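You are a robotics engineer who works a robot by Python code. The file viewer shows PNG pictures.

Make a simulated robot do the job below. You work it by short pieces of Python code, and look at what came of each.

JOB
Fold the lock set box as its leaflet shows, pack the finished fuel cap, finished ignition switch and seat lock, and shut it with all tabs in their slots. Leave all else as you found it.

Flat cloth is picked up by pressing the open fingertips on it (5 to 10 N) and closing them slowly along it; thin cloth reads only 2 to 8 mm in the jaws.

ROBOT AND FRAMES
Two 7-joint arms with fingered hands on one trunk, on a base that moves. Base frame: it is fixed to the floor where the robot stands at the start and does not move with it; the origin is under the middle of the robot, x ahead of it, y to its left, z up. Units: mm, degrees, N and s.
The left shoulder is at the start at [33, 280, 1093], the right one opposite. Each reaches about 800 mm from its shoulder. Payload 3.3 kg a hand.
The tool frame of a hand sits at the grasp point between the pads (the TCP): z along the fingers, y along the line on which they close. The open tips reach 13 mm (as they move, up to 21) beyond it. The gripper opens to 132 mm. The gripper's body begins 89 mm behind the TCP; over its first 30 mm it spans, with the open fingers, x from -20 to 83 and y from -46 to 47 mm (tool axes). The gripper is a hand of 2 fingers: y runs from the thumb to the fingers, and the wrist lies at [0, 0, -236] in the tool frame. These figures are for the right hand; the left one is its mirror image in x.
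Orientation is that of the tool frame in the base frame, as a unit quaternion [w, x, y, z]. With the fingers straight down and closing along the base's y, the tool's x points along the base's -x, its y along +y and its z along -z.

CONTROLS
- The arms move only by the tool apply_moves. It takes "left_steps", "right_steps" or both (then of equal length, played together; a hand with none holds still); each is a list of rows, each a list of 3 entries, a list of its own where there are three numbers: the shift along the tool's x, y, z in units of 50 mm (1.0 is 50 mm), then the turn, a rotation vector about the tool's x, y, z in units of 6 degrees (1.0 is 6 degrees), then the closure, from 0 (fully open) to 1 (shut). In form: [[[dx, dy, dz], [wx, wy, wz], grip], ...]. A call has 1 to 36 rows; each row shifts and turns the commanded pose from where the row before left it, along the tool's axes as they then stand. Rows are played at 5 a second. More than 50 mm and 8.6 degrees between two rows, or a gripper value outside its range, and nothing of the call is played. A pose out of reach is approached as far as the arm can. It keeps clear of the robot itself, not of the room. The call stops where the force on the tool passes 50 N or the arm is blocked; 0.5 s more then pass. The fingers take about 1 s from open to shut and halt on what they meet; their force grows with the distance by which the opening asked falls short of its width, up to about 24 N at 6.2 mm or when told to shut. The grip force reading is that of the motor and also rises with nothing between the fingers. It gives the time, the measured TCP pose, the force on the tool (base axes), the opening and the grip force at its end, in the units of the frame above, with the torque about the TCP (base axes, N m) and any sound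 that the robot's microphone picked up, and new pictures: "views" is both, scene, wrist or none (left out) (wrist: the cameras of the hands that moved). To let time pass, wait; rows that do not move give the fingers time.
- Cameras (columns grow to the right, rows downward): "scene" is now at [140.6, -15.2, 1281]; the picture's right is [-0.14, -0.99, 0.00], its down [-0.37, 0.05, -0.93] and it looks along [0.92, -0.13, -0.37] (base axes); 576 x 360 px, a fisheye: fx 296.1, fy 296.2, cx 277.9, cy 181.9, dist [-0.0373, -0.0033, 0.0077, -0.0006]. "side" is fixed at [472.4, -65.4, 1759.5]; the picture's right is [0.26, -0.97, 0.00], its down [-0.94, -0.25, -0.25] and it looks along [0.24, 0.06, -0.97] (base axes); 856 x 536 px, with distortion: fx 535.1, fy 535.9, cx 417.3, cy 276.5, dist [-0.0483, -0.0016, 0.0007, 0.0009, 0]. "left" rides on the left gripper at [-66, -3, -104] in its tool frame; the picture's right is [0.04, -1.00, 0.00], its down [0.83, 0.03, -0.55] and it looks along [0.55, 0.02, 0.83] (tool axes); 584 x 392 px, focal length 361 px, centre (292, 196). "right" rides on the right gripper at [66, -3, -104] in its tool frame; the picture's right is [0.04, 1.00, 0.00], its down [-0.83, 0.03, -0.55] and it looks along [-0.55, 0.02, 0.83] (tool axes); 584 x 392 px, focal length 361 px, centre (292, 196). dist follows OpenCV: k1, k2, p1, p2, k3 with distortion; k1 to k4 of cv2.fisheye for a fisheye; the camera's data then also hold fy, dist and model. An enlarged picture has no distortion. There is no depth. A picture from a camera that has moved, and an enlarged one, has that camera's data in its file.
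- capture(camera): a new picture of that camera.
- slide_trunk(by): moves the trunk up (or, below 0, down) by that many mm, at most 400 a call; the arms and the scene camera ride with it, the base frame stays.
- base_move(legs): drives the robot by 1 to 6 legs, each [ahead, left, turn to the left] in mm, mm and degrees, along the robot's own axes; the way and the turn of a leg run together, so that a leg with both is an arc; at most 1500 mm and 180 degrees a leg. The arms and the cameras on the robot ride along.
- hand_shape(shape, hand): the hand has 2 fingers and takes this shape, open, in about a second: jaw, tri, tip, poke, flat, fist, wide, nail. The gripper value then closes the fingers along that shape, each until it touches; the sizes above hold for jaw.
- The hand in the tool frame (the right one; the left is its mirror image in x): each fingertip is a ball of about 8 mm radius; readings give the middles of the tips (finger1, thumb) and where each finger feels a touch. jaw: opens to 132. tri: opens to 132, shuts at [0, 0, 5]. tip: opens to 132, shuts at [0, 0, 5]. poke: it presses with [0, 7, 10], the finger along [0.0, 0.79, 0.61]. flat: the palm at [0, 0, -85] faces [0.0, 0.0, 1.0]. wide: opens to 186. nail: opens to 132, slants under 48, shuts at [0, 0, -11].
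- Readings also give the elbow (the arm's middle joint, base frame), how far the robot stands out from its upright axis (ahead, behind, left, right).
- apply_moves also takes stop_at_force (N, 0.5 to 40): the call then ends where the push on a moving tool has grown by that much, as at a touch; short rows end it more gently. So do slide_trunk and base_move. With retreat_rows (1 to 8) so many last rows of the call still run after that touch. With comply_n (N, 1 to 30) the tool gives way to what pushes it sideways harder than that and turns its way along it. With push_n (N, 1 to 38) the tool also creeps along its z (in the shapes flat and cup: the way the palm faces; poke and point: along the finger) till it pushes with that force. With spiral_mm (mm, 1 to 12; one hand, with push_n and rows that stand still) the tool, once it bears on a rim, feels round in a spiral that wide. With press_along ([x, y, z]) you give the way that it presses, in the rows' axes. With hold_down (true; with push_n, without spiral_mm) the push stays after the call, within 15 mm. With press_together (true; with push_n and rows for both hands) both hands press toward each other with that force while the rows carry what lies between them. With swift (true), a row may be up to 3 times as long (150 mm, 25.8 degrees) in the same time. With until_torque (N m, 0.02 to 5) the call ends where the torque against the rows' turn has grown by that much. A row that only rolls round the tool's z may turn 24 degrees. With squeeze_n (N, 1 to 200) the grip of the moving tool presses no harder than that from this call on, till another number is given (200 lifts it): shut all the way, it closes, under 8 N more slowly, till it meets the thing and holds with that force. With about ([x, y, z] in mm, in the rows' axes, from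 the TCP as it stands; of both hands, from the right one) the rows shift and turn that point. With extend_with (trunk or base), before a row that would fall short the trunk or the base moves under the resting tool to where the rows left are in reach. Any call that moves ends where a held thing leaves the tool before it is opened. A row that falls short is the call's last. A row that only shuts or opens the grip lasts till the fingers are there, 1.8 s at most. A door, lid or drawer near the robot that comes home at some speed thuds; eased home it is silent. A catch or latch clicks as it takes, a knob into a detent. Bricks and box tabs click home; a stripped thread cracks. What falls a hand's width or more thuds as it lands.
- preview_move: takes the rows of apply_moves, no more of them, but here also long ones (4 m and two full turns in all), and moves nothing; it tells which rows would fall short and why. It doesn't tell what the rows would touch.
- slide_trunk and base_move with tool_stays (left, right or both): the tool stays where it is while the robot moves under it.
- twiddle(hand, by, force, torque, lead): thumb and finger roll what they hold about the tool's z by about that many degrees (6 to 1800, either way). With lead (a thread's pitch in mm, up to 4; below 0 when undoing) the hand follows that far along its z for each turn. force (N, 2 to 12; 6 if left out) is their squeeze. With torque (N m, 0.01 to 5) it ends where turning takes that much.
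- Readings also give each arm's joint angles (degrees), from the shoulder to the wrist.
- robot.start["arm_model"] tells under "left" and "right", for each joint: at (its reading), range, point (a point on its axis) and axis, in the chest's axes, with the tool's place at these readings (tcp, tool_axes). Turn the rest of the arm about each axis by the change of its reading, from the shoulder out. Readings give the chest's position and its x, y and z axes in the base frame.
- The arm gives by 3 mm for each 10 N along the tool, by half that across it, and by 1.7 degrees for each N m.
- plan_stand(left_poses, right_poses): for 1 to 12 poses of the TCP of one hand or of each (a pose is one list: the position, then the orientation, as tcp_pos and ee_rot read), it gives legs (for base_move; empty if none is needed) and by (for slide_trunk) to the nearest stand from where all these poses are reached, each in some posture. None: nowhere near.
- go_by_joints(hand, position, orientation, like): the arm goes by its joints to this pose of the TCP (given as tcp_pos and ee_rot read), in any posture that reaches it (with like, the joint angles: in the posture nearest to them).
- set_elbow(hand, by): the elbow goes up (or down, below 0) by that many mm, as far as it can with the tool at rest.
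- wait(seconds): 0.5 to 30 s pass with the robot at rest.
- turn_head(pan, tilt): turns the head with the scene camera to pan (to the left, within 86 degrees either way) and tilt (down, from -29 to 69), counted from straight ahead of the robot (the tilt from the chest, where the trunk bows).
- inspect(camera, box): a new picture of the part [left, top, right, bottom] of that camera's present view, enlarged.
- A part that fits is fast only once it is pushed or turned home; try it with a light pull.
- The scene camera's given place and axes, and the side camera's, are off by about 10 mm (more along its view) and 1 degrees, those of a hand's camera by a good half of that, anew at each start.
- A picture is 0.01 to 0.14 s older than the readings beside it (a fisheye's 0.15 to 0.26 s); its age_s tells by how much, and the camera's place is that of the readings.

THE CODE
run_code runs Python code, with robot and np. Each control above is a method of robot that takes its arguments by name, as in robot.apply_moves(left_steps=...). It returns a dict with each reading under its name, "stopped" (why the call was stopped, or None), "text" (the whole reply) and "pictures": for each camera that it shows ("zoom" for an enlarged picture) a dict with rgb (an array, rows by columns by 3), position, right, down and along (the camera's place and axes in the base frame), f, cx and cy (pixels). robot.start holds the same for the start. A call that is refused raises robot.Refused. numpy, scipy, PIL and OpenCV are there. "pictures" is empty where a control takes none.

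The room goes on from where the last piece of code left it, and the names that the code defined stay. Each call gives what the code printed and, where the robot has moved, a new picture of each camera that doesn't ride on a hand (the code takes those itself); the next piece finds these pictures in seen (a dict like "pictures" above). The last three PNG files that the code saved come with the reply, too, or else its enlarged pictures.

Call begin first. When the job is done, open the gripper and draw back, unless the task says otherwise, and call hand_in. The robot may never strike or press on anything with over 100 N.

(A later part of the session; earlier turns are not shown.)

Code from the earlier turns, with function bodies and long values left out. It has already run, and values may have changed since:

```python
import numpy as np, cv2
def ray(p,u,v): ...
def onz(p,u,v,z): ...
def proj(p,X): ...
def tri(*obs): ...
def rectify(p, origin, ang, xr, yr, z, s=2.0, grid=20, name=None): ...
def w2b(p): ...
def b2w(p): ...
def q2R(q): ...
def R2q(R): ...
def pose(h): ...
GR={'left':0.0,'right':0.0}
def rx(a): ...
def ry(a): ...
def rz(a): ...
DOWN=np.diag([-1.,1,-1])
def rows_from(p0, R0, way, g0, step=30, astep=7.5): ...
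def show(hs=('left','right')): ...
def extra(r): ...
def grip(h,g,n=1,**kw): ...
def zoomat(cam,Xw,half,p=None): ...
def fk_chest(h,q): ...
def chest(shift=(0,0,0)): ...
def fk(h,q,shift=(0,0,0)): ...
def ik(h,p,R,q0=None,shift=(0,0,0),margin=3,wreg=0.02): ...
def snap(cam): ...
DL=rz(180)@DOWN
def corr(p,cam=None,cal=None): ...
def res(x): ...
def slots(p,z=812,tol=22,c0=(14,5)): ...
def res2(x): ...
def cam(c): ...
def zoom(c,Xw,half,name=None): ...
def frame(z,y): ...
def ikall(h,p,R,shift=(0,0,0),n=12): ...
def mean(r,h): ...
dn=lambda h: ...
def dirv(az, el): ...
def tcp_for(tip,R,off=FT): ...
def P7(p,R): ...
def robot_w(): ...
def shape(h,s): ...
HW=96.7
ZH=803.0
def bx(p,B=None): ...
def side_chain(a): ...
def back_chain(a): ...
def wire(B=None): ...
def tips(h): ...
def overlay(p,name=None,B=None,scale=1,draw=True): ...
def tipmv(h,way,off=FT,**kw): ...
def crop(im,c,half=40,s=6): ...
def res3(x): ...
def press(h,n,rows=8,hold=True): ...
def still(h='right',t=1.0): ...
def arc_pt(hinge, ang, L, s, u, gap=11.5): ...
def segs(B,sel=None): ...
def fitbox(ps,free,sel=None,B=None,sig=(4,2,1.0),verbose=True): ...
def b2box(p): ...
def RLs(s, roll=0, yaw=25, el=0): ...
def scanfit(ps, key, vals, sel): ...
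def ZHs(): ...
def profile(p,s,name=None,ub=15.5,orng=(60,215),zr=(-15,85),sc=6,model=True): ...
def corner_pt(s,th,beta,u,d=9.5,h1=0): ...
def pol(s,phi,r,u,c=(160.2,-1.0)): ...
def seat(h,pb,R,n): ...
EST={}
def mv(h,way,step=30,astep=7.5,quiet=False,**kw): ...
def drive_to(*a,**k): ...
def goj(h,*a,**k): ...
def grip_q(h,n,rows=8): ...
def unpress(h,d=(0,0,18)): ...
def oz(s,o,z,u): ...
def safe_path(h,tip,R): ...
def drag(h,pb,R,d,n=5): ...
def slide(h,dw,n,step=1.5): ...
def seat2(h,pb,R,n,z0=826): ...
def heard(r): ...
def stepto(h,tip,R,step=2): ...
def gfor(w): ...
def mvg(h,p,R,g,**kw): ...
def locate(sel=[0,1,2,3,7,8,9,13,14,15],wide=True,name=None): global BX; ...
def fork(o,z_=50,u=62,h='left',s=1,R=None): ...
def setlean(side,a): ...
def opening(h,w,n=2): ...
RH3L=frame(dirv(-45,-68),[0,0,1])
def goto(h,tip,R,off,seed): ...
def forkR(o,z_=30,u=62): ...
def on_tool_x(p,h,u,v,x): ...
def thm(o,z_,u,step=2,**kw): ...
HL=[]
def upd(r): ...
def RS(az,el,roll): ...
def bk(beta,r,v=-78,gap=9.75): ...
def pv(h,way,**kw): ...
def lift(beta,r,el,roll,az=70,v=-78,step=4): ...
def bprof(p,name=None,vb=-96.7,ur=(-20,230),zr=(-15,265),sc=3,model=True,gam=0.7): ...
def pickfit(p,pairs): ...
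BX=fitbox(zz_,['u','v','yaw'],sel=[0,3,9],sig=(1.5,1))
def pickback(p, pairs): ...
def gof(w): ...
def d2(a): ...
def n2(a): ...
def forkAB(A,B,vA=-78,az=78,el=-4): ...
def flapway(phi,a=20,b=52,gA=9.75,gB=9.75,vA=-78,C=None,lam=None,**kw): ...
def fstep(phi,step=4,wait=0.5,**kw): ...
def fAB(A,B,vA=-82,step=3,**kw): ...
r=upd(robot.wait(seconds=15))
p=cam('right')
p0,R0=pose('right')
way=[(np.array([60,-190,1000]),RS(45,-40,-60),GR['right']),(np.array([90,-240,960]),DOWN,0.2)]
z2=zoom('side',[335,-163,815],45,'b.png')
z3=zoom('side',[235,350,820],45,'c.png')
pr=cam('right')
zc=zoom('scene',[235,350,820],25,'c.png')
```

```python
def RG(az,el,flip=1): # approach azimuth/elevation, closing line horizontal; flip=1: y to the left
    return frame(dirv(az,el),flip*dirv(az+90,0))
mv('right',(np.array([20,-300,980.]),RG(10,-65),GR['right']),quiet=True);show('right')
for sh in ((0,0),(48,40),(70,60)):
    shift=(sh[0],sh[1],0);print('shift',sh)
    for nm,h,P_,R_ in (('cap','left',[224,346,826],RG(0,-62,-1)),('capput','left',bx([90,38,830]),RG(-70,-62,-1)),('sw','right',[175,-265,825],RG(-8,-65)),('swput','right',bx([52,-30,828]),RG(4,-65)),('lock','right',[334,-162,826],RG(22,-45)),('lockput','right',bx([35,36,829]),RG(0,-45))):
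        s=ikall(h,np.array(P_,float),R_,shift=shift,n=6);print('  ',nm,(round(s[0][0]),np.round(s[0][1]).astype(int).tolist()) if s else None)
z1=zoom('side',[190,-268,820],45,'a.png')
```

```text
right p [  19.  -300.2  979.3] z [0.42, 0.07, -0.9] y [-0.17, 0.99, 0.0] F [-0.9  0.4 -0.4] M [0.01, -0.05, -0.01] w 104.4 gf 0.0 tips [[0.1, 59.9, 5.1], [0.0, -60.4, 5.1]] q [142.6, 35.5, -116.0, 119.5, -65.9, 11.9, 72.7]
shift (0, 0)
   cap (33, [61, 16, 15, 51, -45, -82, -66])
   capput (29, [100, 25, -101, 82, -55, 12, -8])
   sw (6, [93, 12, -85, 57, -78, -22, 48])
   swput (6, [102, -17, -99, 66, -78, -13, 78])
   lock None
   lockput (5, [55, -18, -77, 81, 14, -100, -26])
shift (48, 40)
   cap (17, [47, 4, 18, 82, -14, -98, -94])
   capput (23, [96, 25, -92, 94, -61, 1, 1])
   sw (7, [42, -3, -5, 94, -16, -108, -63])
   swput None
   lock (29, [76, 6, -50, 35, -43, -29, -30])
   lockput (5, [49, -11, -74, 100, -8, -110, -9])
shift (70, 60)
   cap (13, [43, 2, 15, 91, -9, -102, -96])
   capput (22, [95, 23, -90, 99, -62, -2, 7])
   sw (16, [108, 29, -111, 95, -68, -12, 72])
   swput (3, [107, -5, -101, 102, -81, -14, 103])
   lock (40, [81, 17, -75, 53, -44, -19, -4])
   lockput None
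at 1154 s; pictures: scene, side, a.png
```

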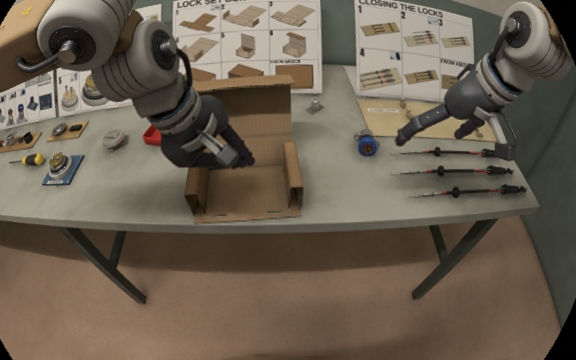

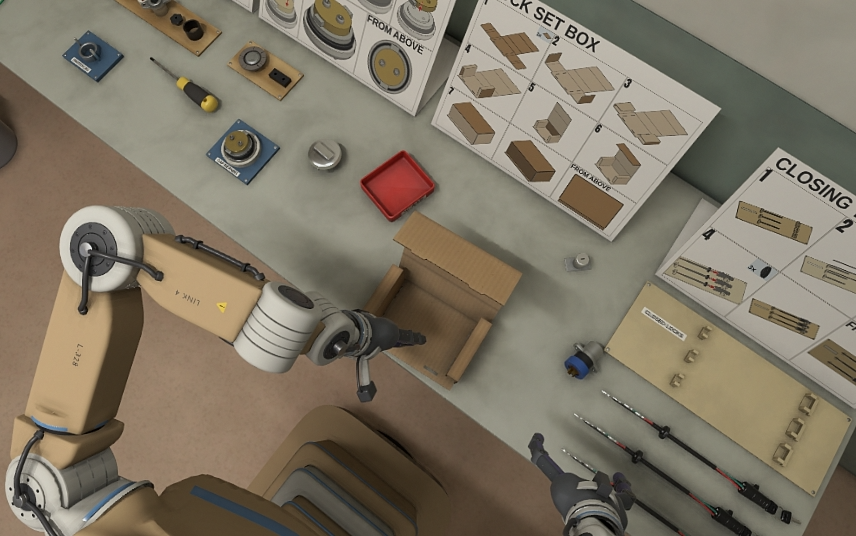

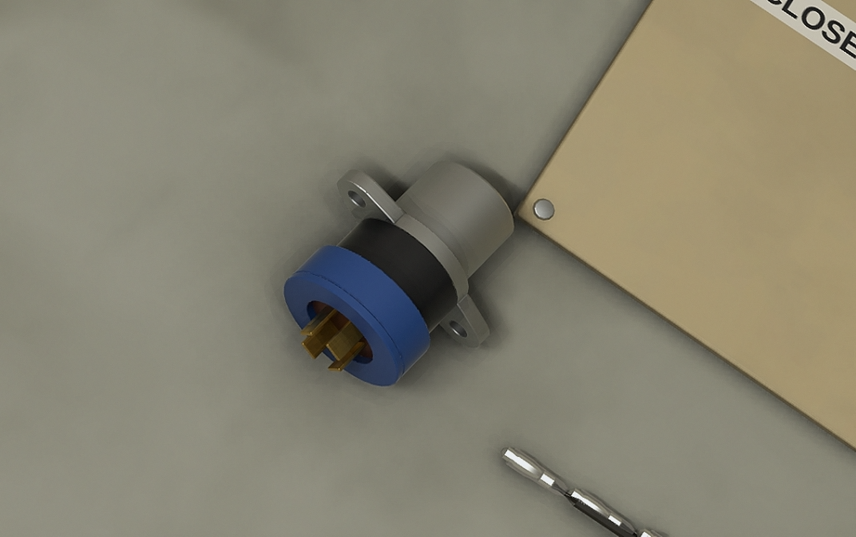

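```python
for nm,px,h_ in (('ringL',(287,282),821),('ringR',(397,382),821),('ringbackL',(326,246),821),('ringbackR',(430,342),821),('farL',(440,163),818),('farR',(514,232),818),('earL',(357,198),829),('earR',(458,328),811),('term',(325,358),822),('blkL',(365,218),820),('blkR',(458,302),820)):
    print(nm,b2w(onz(z1,*px,h_)))
print('cap tri',b2w(tri((z3,412,275),(zc,272,299))[0]) if isinstance(tri((z3,412,275),(zc,272,299)),tuple) else b2w(tri((z3,412,275),(zc,272,299))))
RC=RG(-10,-62,-1)
p0,R0=pose('left')
way=[(np.array([0,120,980.]),R0,0),(np.array([150,340,930.]),RC,0)]
if pv('left',way): mv('left',way)
shape('left','jaw');opening('left',88)
zz_=zoom('side',[70,0,800],80,'a.png')
BX=fitbox(zz_,['u','v','yaw'],sel=[0,3,9],sig=(3,1.5,1));overlay(zz_,'b.png')
pl=cam('left');overlay(pl,'c.png',scale=2,draw=False)
```

```text
ringL [ 162.1 -235.5  821. ]
ringR [ 156.4 -277.2  821. ]
ringbackL [ 178.  -239.2  821. ]
ringbackR [ 172.1 -278.9  821. ]
farL [ 220.1 -254.2  818. ]
farR [ 215.5 -282.9  818. ]
earL [ 193.4 -237.8  829. ]
earR [ 183.1 -285.6  811. ]
term [ 149.6 -256.2  822. ]
blkL [ 192.2 -244.4  820. ]
blkR [ 187.3 -279.7  820. ]
cap tri [226.7 352.9 831.2]
15 every row is in reach
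  >> left joints allow a turn about the tool's z of: [200.0, -160.0]
left p [148.7 338.8 932.5] z [0.46, -0.08, -0.89] y [-0.17, -0.99, -0.0] F [-0.3 -0.6 -0.1] M [0.02, 0.01, 0.01] w 0.2 gf 0.1 tips [[0.6, 33.5, 17.3], [0.4, 22.5, 1.5]] q [127.7, 48.3, -123.4, 80.6, -59.9, 12.2, 25.5]
  open 89.2 0.1 [array([162.5, 283.2, 125.6]), array([189.4, 389. , 125.1])] [] []
fit {'u': -1.6, 'v': -9.7, 'yaw': 3.9, 'R': [90, 90, 90], 'L': [90, 90, 90], 'B': [72.0, 0.0, 93.6]}
at 1161 s; pictures: scene, side, a.png, b.png, c.png
```

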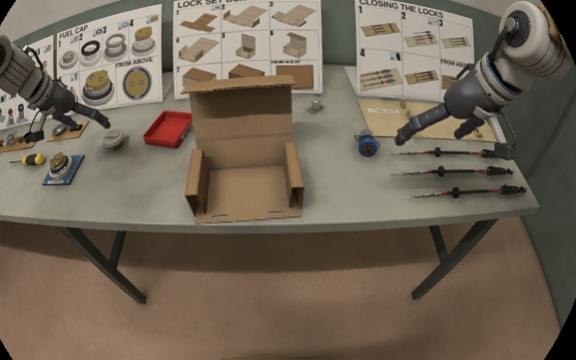

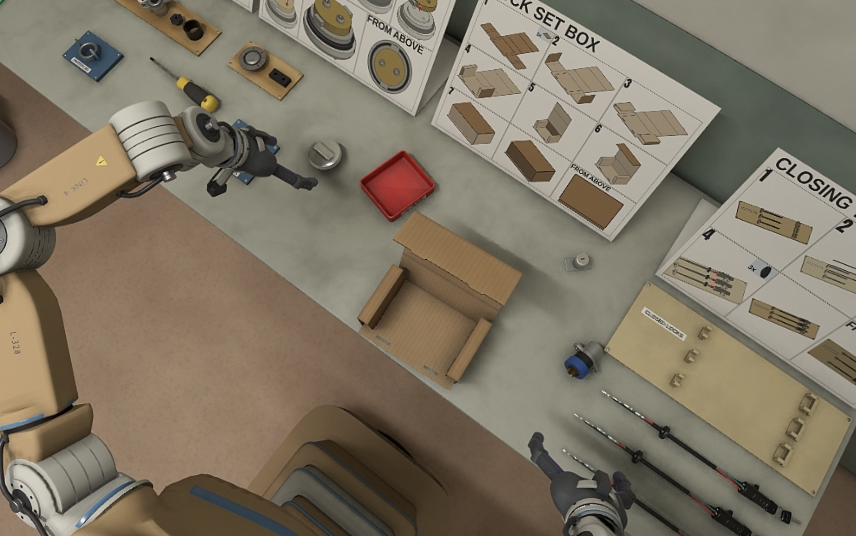

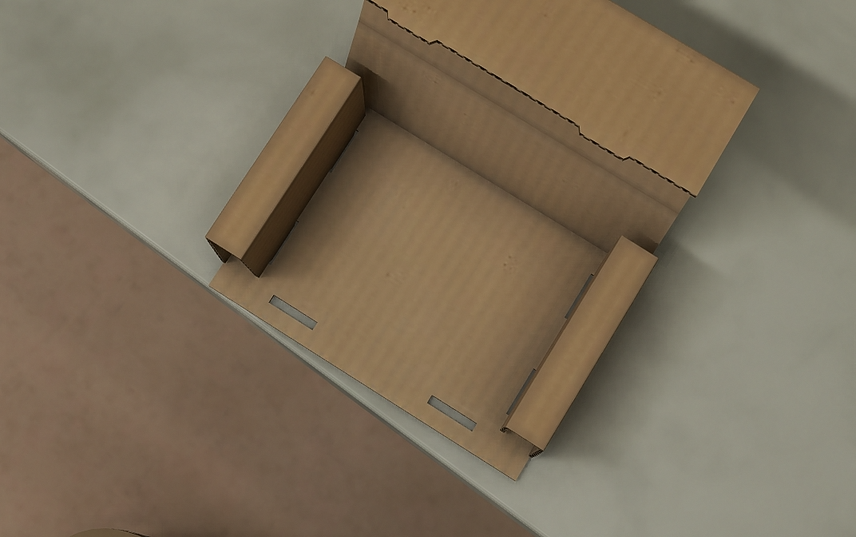

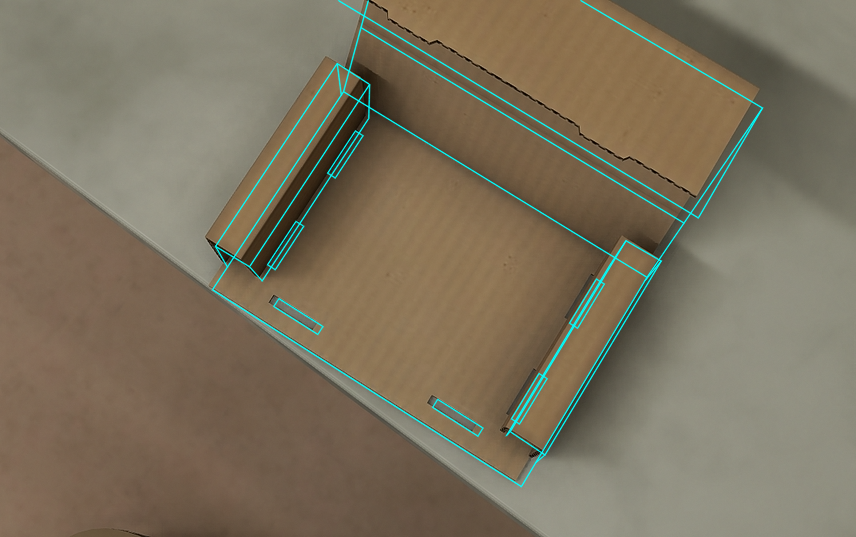

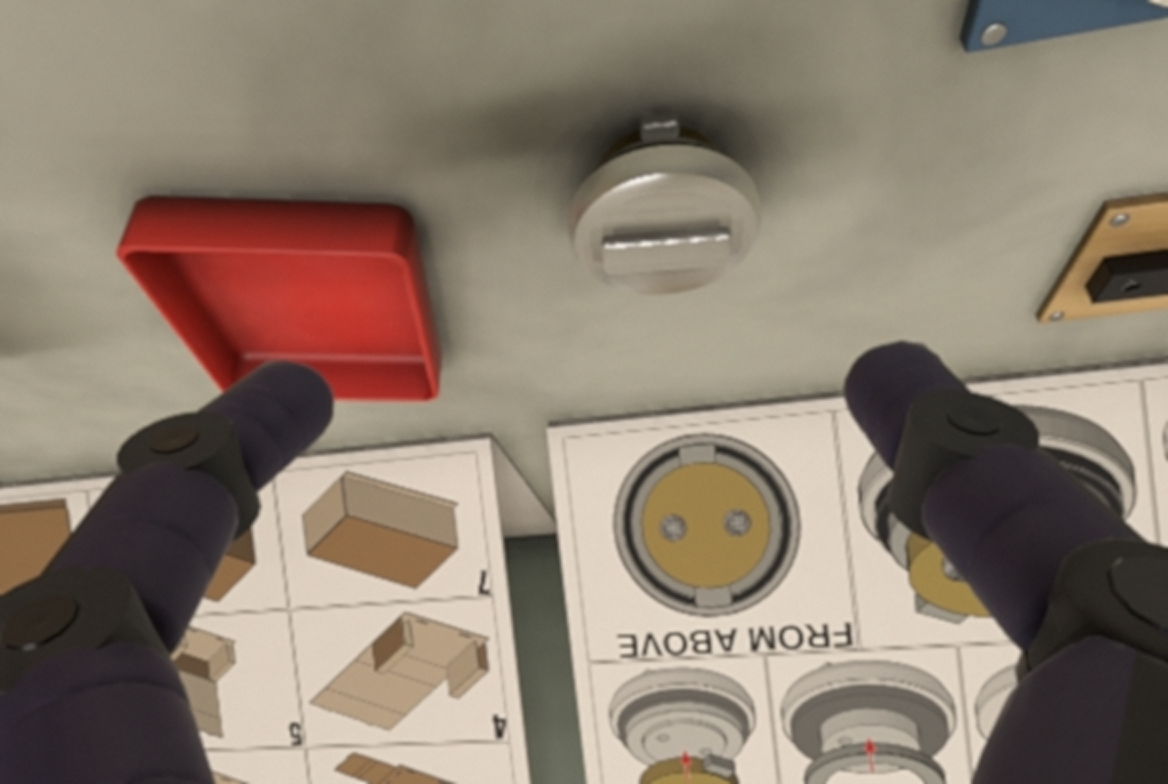

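```python
pickfit(zz_,[((517,480),(0,-HW,ZH)),((209,284),(0,HW,ZH)),((293,312),(12.5,50,ZH)),((452,413),(12.5,-50,ZH))])
pickback(zz_,[((759,90),2,-1),((696,197),3,-1),((360,21),1,1)])
X=tri((z3,412,275),(pl,333,128.5));print(b2w(X[0]) if isinstance(X,tuple) else b2w(X))
for h_ in (815,820,825): print(h_,b2w(onz(pl,285,112,h_)),b2w(onz(pl,380.5,104,h_)),(b2w(onz(z3,319,295,h_))+b2w(onz(z3,516,293,h_)))/2)
```

```text
res [[0.6, 0.1], [0.6, -0.3], [-0.6, 0.0], [-0.6, 0.2]]
{'u': -0.914763230001415, 'v': -6.435106849796429, 'yaw': 3.9342648625873986, 'R': [90, 90, 90], 'L': [90, 90, 90], 'B': [72, 0, 93.6]}
[70.1, -0.3, 94.9] [ 3.6  1.6  3.6  2.5 -1.7 -1.3] [[129.8   0. ]
 [152.4  62.5]
 [193.2 173.3]
 [130.5 190.4]
 [127.4 191.3]]
[226.6 349.2 836.8]
815 [228.9 317.3 815. ] [235.1 383.6 815. ] [228.5 352.5 815. ]
820 [223.6 318.5 820. ] [229.6 382.9 820. ] [226.9 350.2 820. ]
825 [218.3 319.6 825. ] [224.2 382.2 825. ] [225.4 347.9 825. ]
at 1161 s; pictures: none, as the robot has not moved
```

```python
CAP=np.array([226.7,350,819.5])
JT2=np.array([0,0,5.3])
way=[(tcp_for(CAP+[-10,0,55],RC,JT2),RC,GR['left']),(tcp_for(CAP+[0,0,25],RC,JT2),RC,GR['left'])]
if pv('left',way+[(tcp_for(CAP,RC,JT2),RC,0.3)]):
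    mv('left',way,quiet=True,step=20)
    mv('left',(tcp_for(CAP,RC,JT2),RC,GR['left']),step=5,stop_at_force=4)
print(tips('left'))
pl=cam('left');overlay(pl,'a.png',scale=2,draw=False)
zc=zoom('scene',[227,350,830],35,'b.png')
```

```text
6 every row is in reach
  >> left joints allow a turn about the tool's z of: [200.0, -360.0]
left p [225.8 351.  824.8] z [0.47, -0.08, -0.88] y [-0.17, -0.98, -0.0] F [-0.6  0.1  0.1] M [-0.0, 0.03, 0.02] w 89.2 gf 0.0 tips [[0.8, 55.1, 4.8], [0.2, -54.0, 5.1]] q [104.6, 34.6, -124.6, 48.3, -44.1, 19.5, 17.2]
[array([219.1, 296.3, 820.8]), array([237.8, 403.8, 820.6])]
at 1165 s; pictures: scene, side, a.png, b.png
```

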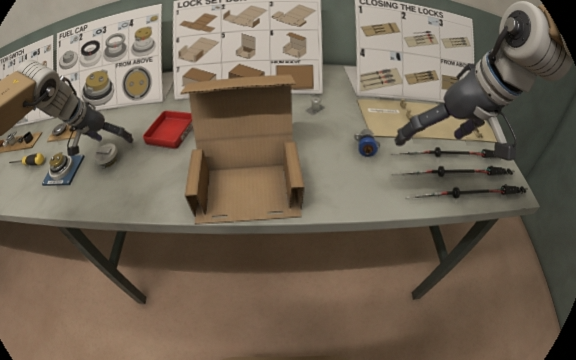

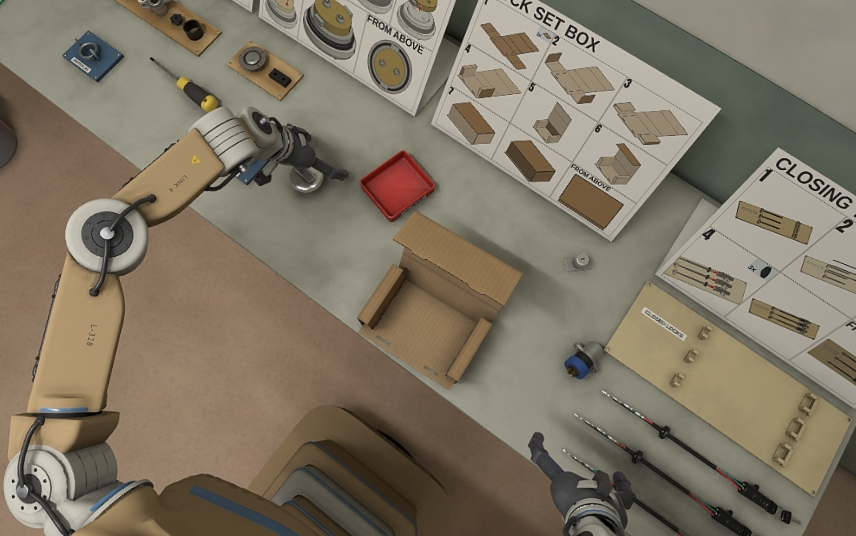

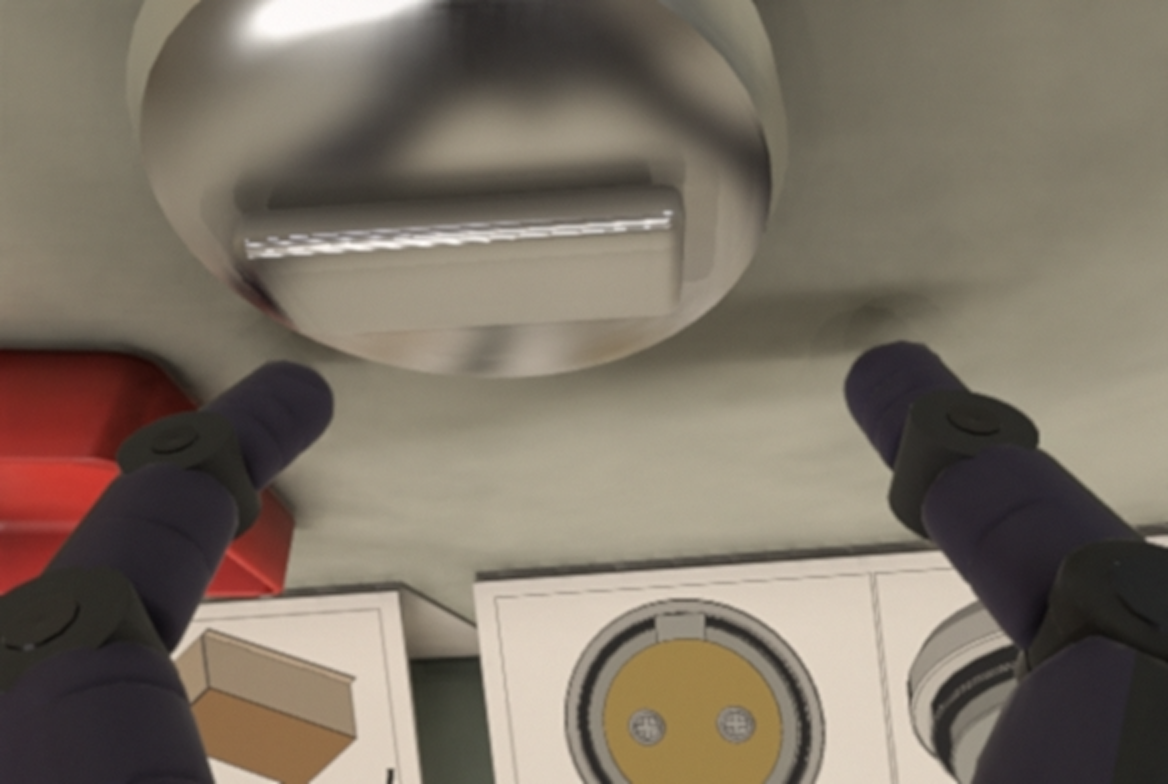

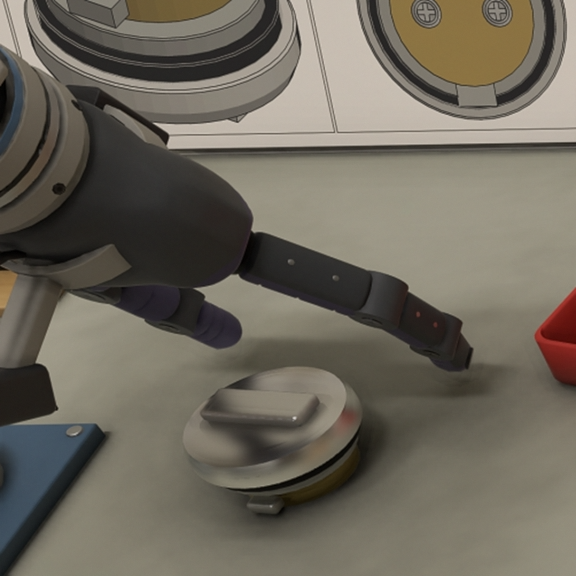

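```python
a=cam('left');r=still(t=2);b=cam('left')
print(np.abs(a['rgb'].astype(int)-b['rgb']).mean(), HL[-3:])
overlay(b,'a.png',scale=2,draw=False)
z3b=zoom('side',[190,345,820],45,'b.png')
```

```text
left meanF [-0.13, 0.06, -0.01] tip [219.  296.3 820.9] 
    right meanF [-0.08, -0.1, -0.01] tip [  13.1 -239.6  974.7] 
6.16184273366881 [(862.0, 'click, click'), (874.9, 'click, click')]
at 1167 s; pictures: scene, side, a.png, b.png
```

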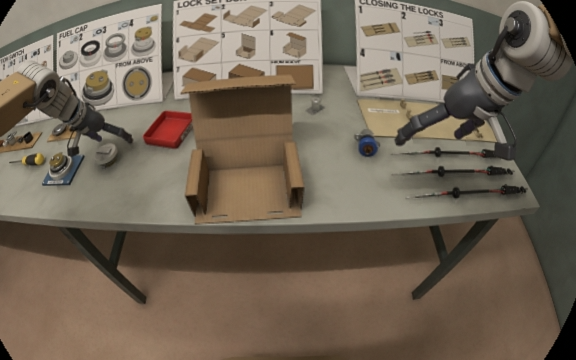

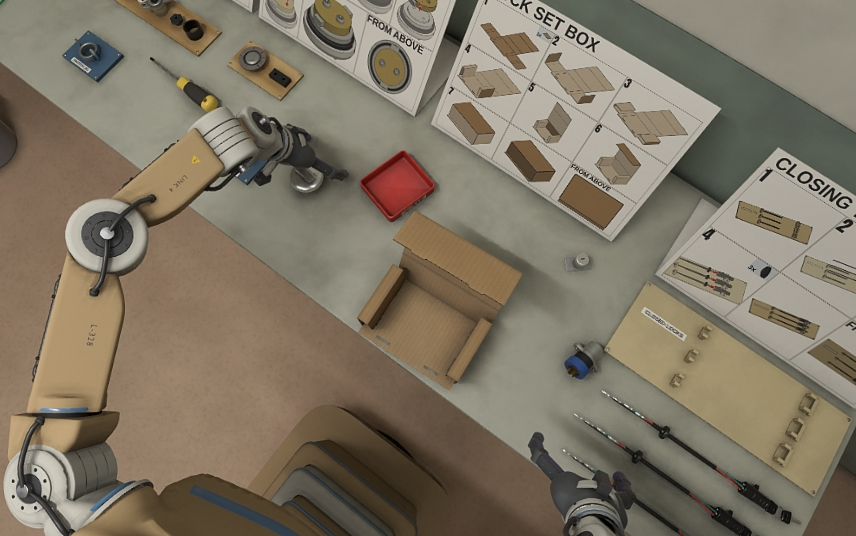

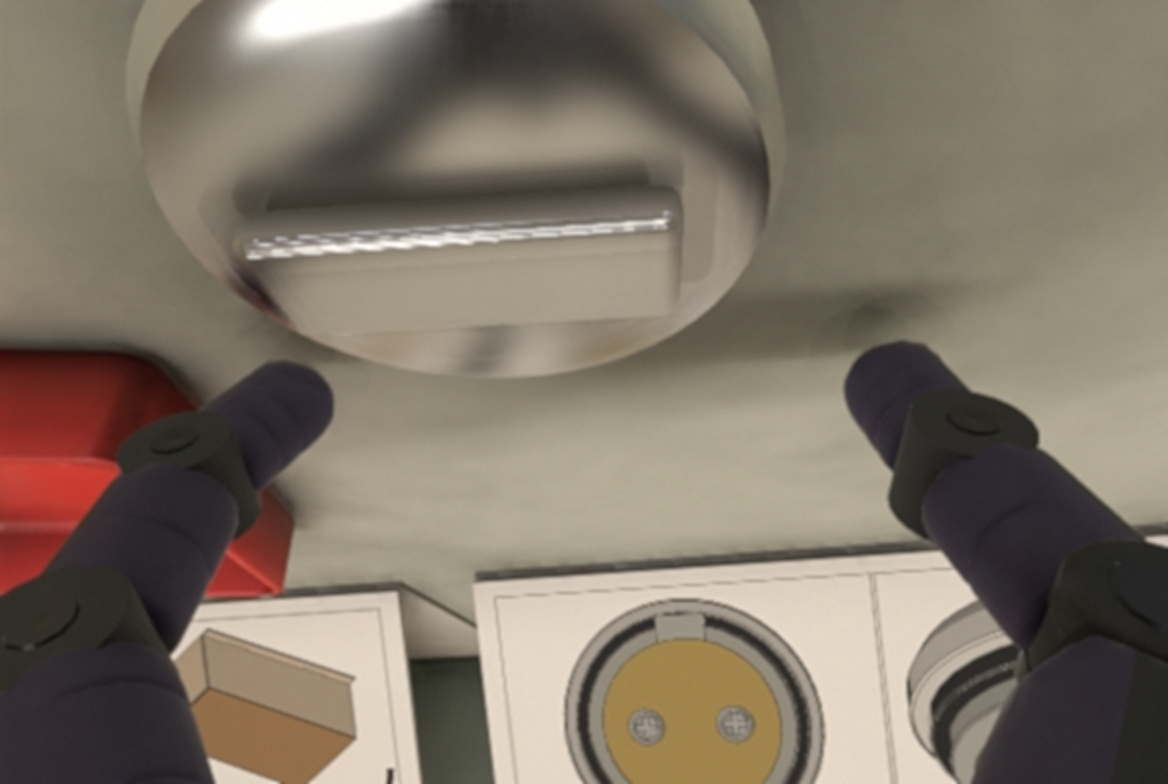

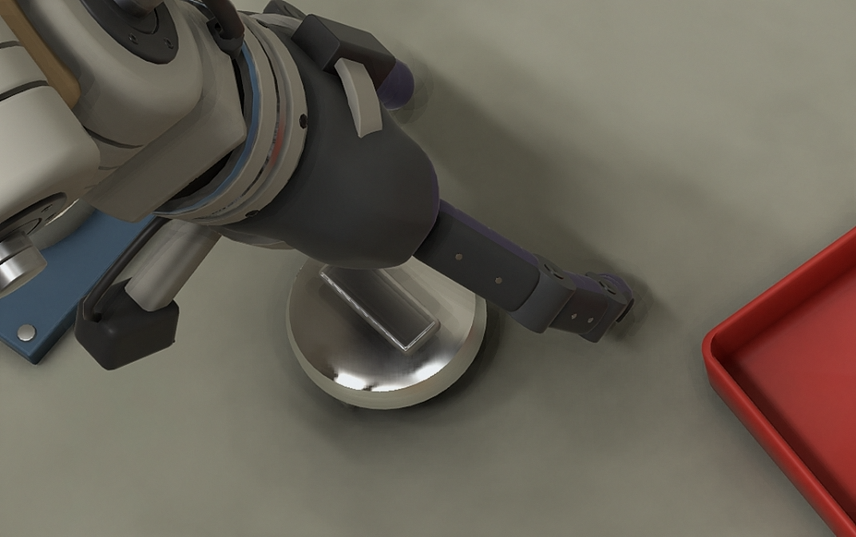

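```python
c1=(b2w(onz(z3b,287,312,820))+b2w(onz(z3b,488,306,820)))/2;print(c1,b2w(onz(z3b,380,293,836.8)), b2w(onz(b,230,145,836.8)))
CAP=np.array([c1[0],c1[1],819.5])
p0,R0=pose('left')
mv('left',[(p0+[0,0,45],RC,GR['left']),(tcp_for(CAP+[0,0,45],RC,JT2),RC,GR['left'])],quiet=True,step=10,stop_at_force=4)
pl=cam('left');overlay(pl,'a.png',scale=2,draw=False)
mv('left',(tcp_for(CAP,RC,JT2),RC,GR['left']),step=5,stop_at_force=4)
print(tips('left'))
pl=cam('left');overlay(pl,'b.png',scale=2,draw=False)
zc=zoom('scene',CAP+[0,0,10],35,'c.png')
```

```text
[171.2 349.5 820. ] [169.8 347.2 836.8] [174.2 348.9 836.8]
  >> left joints allow a turn about the tool's z of: [200.0, -170.0]
left p [168.9 349.4 823.3] z [0.47, -0.08, -0.88] y [-0.17, -0.98, -0.0] F [0.4 0.4 0.3] M [0.02, -0.0, -0.01] w 89.2 gf 0.1 tips [[0.8, 55.1, 4.8], [0.2, -54.0, 5.1]] q [109.3, 48.9, -120.1, 74.7, -47.8, 5.4, 20.7]
[array([162.2, 294.7, 819.3]), array([180.9, 402.2, 819.1])]
at 1174 s; pictures: scene, side, a.png, b.png, c.png
```

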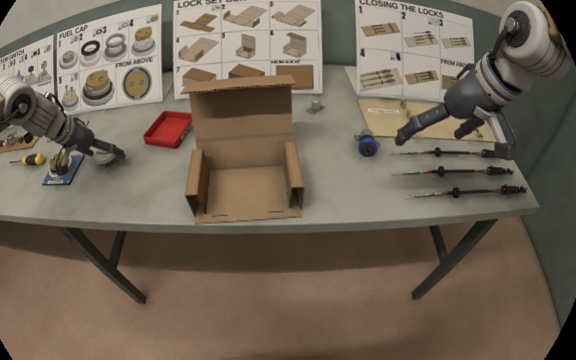

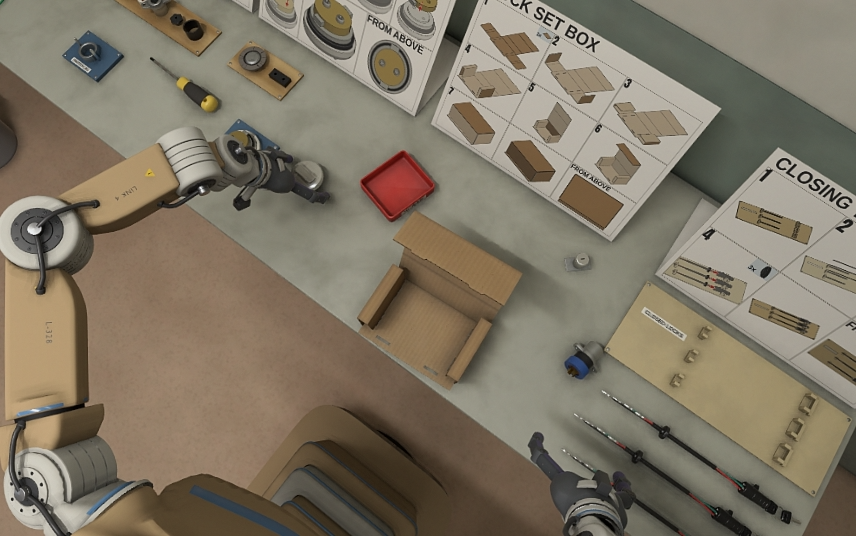

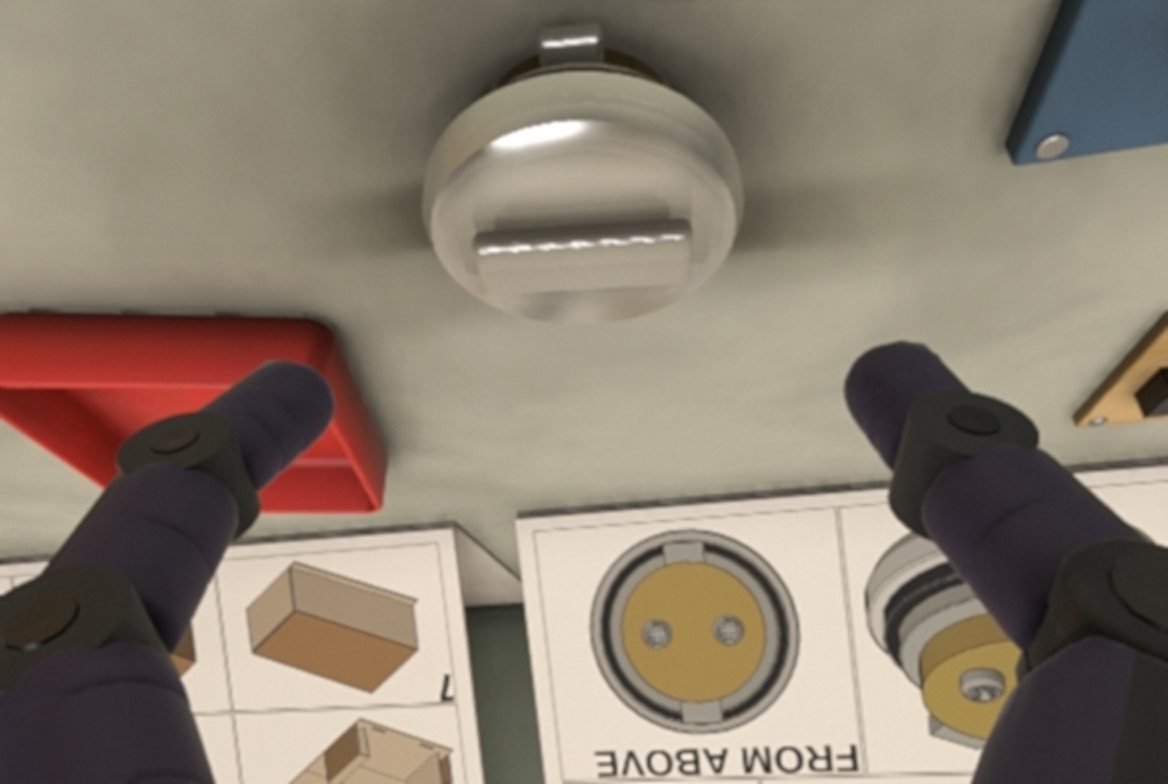

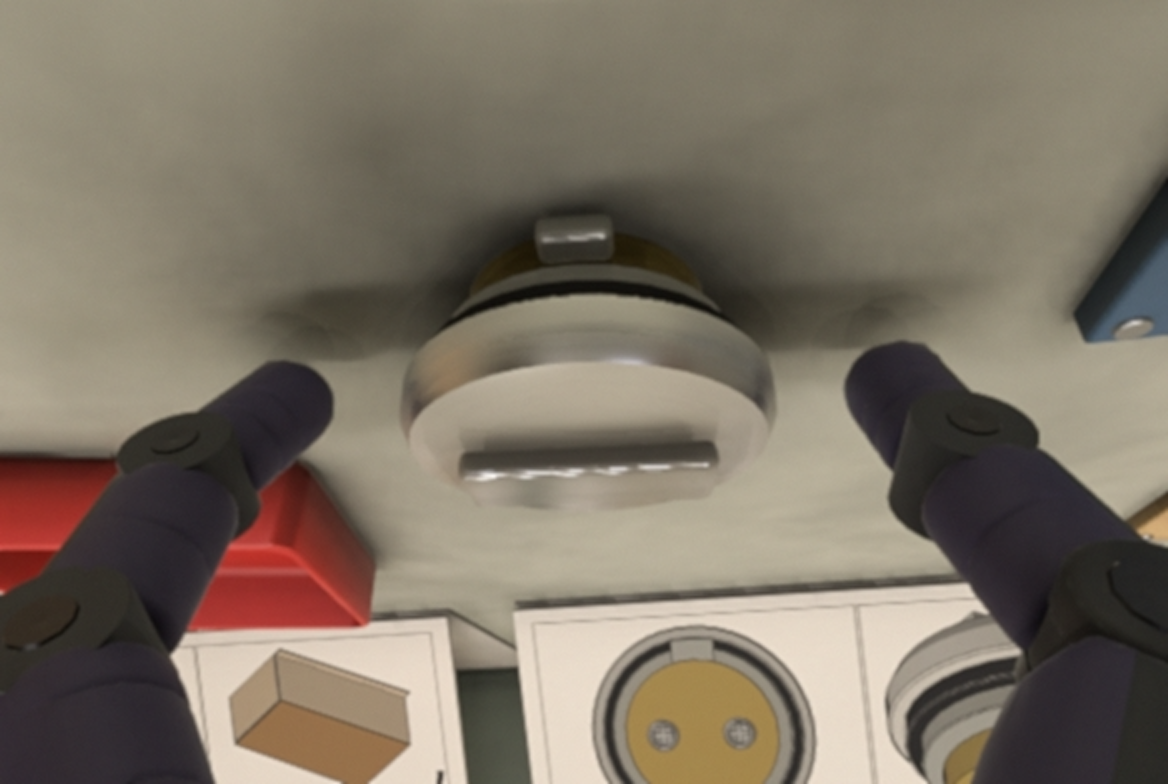

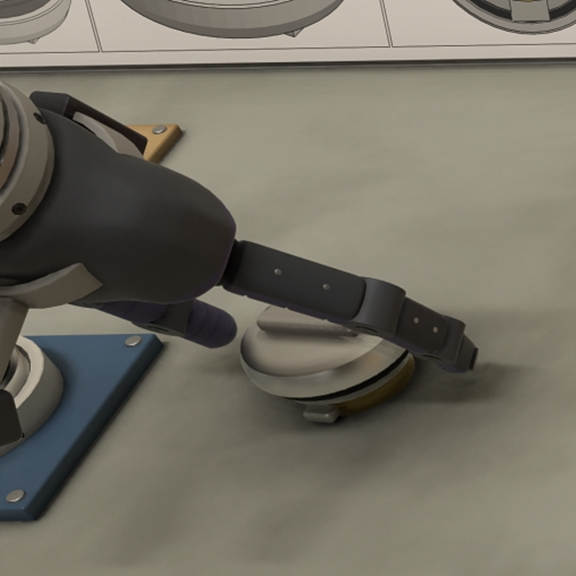

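```python
p0,R0=pose('left')
mv('left',(p0+[0.8,0,1.5],RC,GR['left']),quiet=True)
grip('left',0.62,3,squeeze_n=14)
still(t=0.6)
p0,R0=pose('left');EST.pop('left',None)
mv('left',(p0+[0,0,30],RC,GR['left']),step=6)
r=still(t=1);print(r.get('left_touch'))
pl=cam('left');overlay(pl,'a.png',scale=2,draw=False)
```

```text
>> left_touch: [[0.1, 30.3, 3.8], [-0.7, -32.2, 4.3]] | left joints allow a turn about the tool's z of: [200.0, -170.0]
left p [168.8 349.1 824.7] z [0.45, -0.08, -0.89] y [-0.17, -0.98, -0.0] F [-0.2 -0.5 -0.4] M [0.04, -0.03, -0.02] w 57.8 gf 14.6 tips [[0.4, 35.6, 4.6], [-0.3, -37.4, 5.1]] q [109.4, 48.3, -120.1, 73.9, -48.5, 6.2, 20.6]
    left meanF [-0.09, -0.94, 0.0] tip [165.  313.7 820.8] [[0.0, 30.3, 4.7], [-1.0, -32.2, 4.2]]
    right meanF [0.12, 0.14, 0.14] tip [  13.1 -239.4  974.8] 
  >> left_touch: [[0.6, 31.1, 5.1], [-1.4, -31.7, 4.0]] | left joints allow a turn about the tool's z of: [200.0, -170.0]
left p [169.  348.7 854.2] z [0.47, -0.09, -0.88] y [-0.17, -0.98, 0.01] F [ 0.1  1.  -3. ] M [0.03, 0.04, 0.01] w 57.8 gf 13.5 tips [[0.4, 35.6, 4.6], [-0.3, -37.4, 5.1]] q [113.1, 49.5, -118.9, 75.2, -51.8, 7.1, 20.5]
    left meanF [0.18, -0.02, -3.12] tip [165.3 313.3 850.7] [[0.2, 31.3, 5.0], [-1.3, -32.1, 3.6]]
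    right meanF [0.05, 0.06, 0.19] tip [  13.1 -239.1  974.8] 
[[0.2, 31.3, 5.0], [-1.3, -32.1, 3.6]]
at 1180 s; pictures: scene, side, a.png
```

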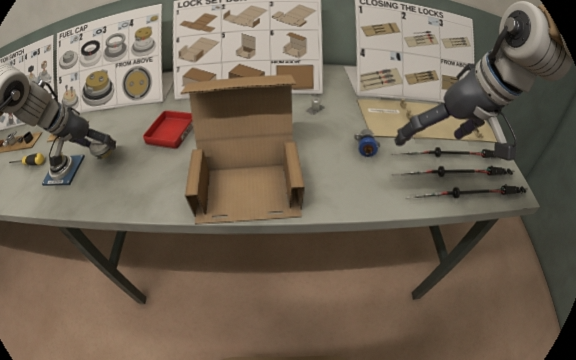

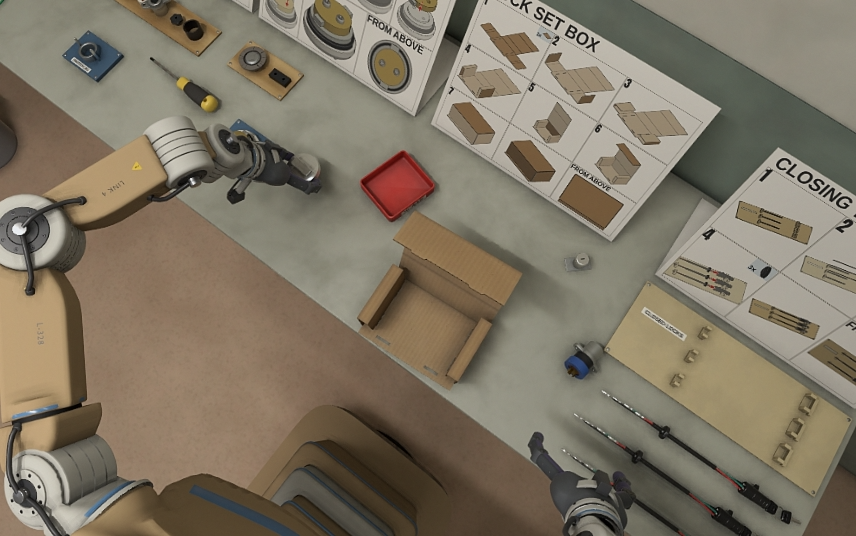

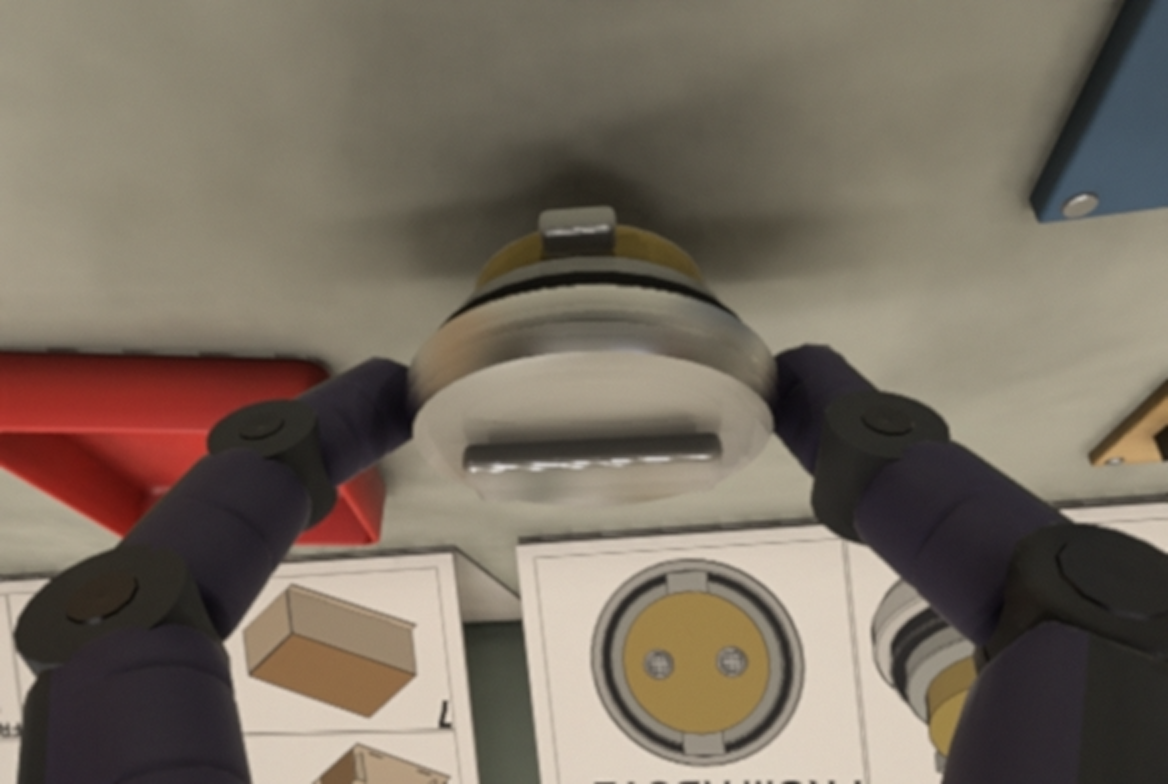

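```python
def handpts(h,P,R,w):
    t=w/2+8.3;sx=1 if h=='right' else -1;out=[]
    for s in(1,-1):
        J=np.array([[0,s*t,5.3],[0,s*(t+11-0.03*w),-17],[0,s*(50+0.42*(w-40)*0.9),-48],[0,s*32,-92]]);rad=[9,12.5,14,14]
        for i in range(3):
            for f in np.linspace(0,1,4): out.append((J[i]*(1-f)+J[i+1]*f,rad[i]*(1-f)+rad[i+1]*f))
    out+= [(np.array([0,0,-120.]),42),(np.array([0,0,-170.]),42),(np.array([0,0,-236.]),55),(np.array([sx*72,-3,-112.]),24),(np.array([sx*50,-3,-125.]),14)]
    return [(P+R@p,r) for p,r in out]
def clear(h,P,R,w,extra_=()):
    res={}
    c=back_chain(BX['B'])
    for X,r in handpts(h,P,R,w):
        b=b2box(X)-[0,0,ZH]
        for s,nm in((1,'Lwall'),(-1,'Rwall')):
            lo=np.array([14.5,75.2,0]);hi=np.array([127.5,98,63.5]);q=b*[1,s,1]
            res[nm]=min(res.get(nm,999),np.linalg.norm(q-np.clip(q,lo,hi))-r)
        for i,nm in enumerate(('back','lid','flap')):
            a,e=c[i],c[i+1] if i<2 else c[4];t=np.clip((b[[0,2]]-a)@(e-a)/((e-a)@(e-a)),0,1)
            res[nm]=min(res.get(nm,999),np.hypot(np.linalg.norm(b[[0,2]]-a-t*(e-a)),max(0,abs(b[1])-HW))-r-1.3)
        res['floor']=min(res.get('floor',999),b[2]-r)
    return {k:round(float(v),1) for k,v in res.items()}
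for az in (-70,-80,-90):
    for (u_,v_) in ((80,34),(80,38)):
        R_=RG(az+BX['yaw'],-62,-1);P_=tcp_for(bx([u_,v_,ZH+21]),R_,JT2);print(az,u_,v_,clear('left',P_,R_,70),clear('left',P_+[0,0,70],R_,70)['flap'])
```

```text
-70 80 34 {'Lwall': -11.2, 'Rwall': 85.4, 'back': 4.1, 'lid': 8.7, 'flap': 35.2, 'floor': 12.0} 19.4
-70 80 38 {'Lwall': -13.1, 'Rwall': 89.4, 'back': 4.1, 'lid': 8.7, 'flap': 36.0, 'floor': 12.0} 19.4
-80 80 34 {'Lwall': -2.6, 'Rwall': 92.7, 'back': 0.2, 'lid': 2.0, 'flap': 22.9, 'floor': 12.0} 12.5
-80 80 38 {'Lwall': -4.1, 'Rwall': 96.7, 'back': 0.2, 'lid': 2.0, 'flap': 24.1, 'floor': 12.0} 12.5
-90 80 34 {'Lwall': 2.8, 'Rwall': 100.2, 'back': -2.9, 'lid': -3.0, 'flap': 10.3, 'floor': 12.0} 5.2
-90 80 38 {'Lwall': -1.0, 'Rwall': 104.2, 'back': -2.9, 'lid': -3.0, 'flap': 11.9, 'floor': 12.0} 5.2
at 1180 s; pictures: none, as the robot has not moved
```

```python
for el in (-68,-72,-76):
  for az in (-70,-78,-85):
    for (u_,v_) in ((78,36),(82,38)):
        R_=RG(az+BX['yaw'],el,-1);P_=tcp_for(bx([u_,v_,ZH+22]),R_,JT2);c_=clear('left',P_,R_,68)
        print(el,az,u_,v_,c_['Lwall'],c_['back'],c_['lid'],c_['flap'],min(clear('left',P_+[0,0,dz],R_,62)['flap'] for dz in (30,60,90)),ik('left',P_,R_,[100,25,-101,82,-55,12,-8])[1:])
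```

```text
-68 -70 78 36 -9.1 6.8 10.6 28.9 4.6 (0.0, 0.0)
-68 -70 82 38 -9.6 3.1 6.9 25.0 2.6 (0.0, 0.0)
-68 -78 78 36 -2.0 3.9 5.9 20.2 0.9 (0.0, 0.0)
-68 -78 82 38 -1.5 0.2 2.2 16.4 -3.1 (0.0, 0.0)
-68 -85 78 36 4.5 2.1 2.6 12.4 -3.5 (0.0, 0.0)
-68 -85 82 38 5.5 -1.7 -1.1 8.7 -7.4 (0.0, 0.0)
-72 -70 78 36 -6.4 6.5 9.9 24.7 2.4 (0.0, 0.0)
-72 -70 82 38 -7.1 2.8 6.2 20.7 0.5 (0.0, 0.0)
-72 -78 78 36 1.3 3.8 5.7 17.4 -0.5 (0.0, 0.0)
-72 -78 82 38 1.1 0.1 1.9 13.4 -4.5 (0.0, 0.0)
-72 -85 78 36 7.9 2.2 2.8 10.9 -4.3 (0.0, 0.0)
-72 -85 82 38 8.2 -1.6 -1.0 6.9 -8.3 (0.0, 0.0)
-76 -70 78 36 -3.7 6.2 9.1 20.6 0.5 (0.0, 0.0)
-76 -70 82 38 -4.3 2.4 5.2 16.6 -1.3 (0.0, 0.0)
-76 -78 78 36 4.2 3.7 5.3 14.9 -1.6 (0.0, 0.0)
-76 -78 82 38 3.8 -0.1 1.6 10.9 -5.6 (0.0, 0.0)
-76 -85 78 36 11.3 2.2 2.8 9.8 -4.7 (0.0, 0.0)
-76 -85 82 38 10.9 -1.6 -0.9 5.8 -8.7 (0.0, 0.0)
at 1180 s; pictures: none, as the robot has not moved
```

```python
RP_=RG(-80+BX['yaw'],-71,-1)
gL=GR['left']
p0,R0=pose('left')
def capat(u_,v_,dz): return (tcp_for(bx([u_,v_,ZH+21.5+dz]),RP_,JT2),RP_,gL)
way=[(p0+[-20,-10,70],RC,gL),(np.array([40,170,935.]),RG(-45,-66,-1),gL),capat(0,32,85),capat(0,32,16)]
for w in (capat(0,32,16),capat(30,32,14),capat(55,34,10),capat(76,35,6),capat(76,35,0)): print(clear('left',w[0],w[1],58))
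if pv('left',way+[capat(76,35,6),capat(76,35,-2)]):
    mv('left',way,step=14,astep=4,squeeze_n=20)
zz_=zoom('side',[70,0,800],80,'a.png')
pl=cam('left');overlay(pl,'b.png',scale=2,draw=True)
```

```text
{'Lwall': 11.4, 'Rwall': 104.0, 'back': 86.3, 'lid': 87.4, 'flap': 94.5, 'floor': 28.5}
{'Lwall': 10.3, 'Rwall': 93.9, 'back': 57.4, 'lid': 58.0, 'flap': 64.5, 'floor': 26.5}
{'Lwall': 6.6, 'Rwall': 93.7, 'back': 32.5, 'lid': 33.2, 'flap': 39.2, 'floor': 22.5}
{'Lwall': 4.3, 'Rwall': 94.7, 'back': 11.4, 'lid': 12.1, 'flap': 18.0, 'floor': 18.5}
{'Lwall': 1.7, 'Rwall': 94.7, 'back': 9.4, 'lid': 10.0, 'flap': 18.1, 'floor': 12.5}
23 every row is in reach
  >> left_touch: [[0.3, 31.1, 5.3], [-0.2, -32.1, 4.0]] | left joints allow a turn about the tool's z of: [190.0, -170.0]
  >> left_touch: [[-0.1, 30.5, 5.3], [-0.1, -32.1, 3.4]] | left joints allow a turn about the tool's z of: [190.0, -170.0]
left p [ -3.1  26.2 845.2] z [0.08, -0.32, -0.94] y [-0.97, -0.24, -0.0] F [-0.3 -0.6 -2.8] M [-0.01, 0.02, 0.01] w 57.1 gf 20.4 tips [[0.4, 35.6, 4.6], [0.0, -37.7, 3.0]] q [114.9, 24.0, -111.5, 106.4, -52.7, 11.7, 10.5]
at 1188 s; pictures: scene, side, a.png, b.png
```

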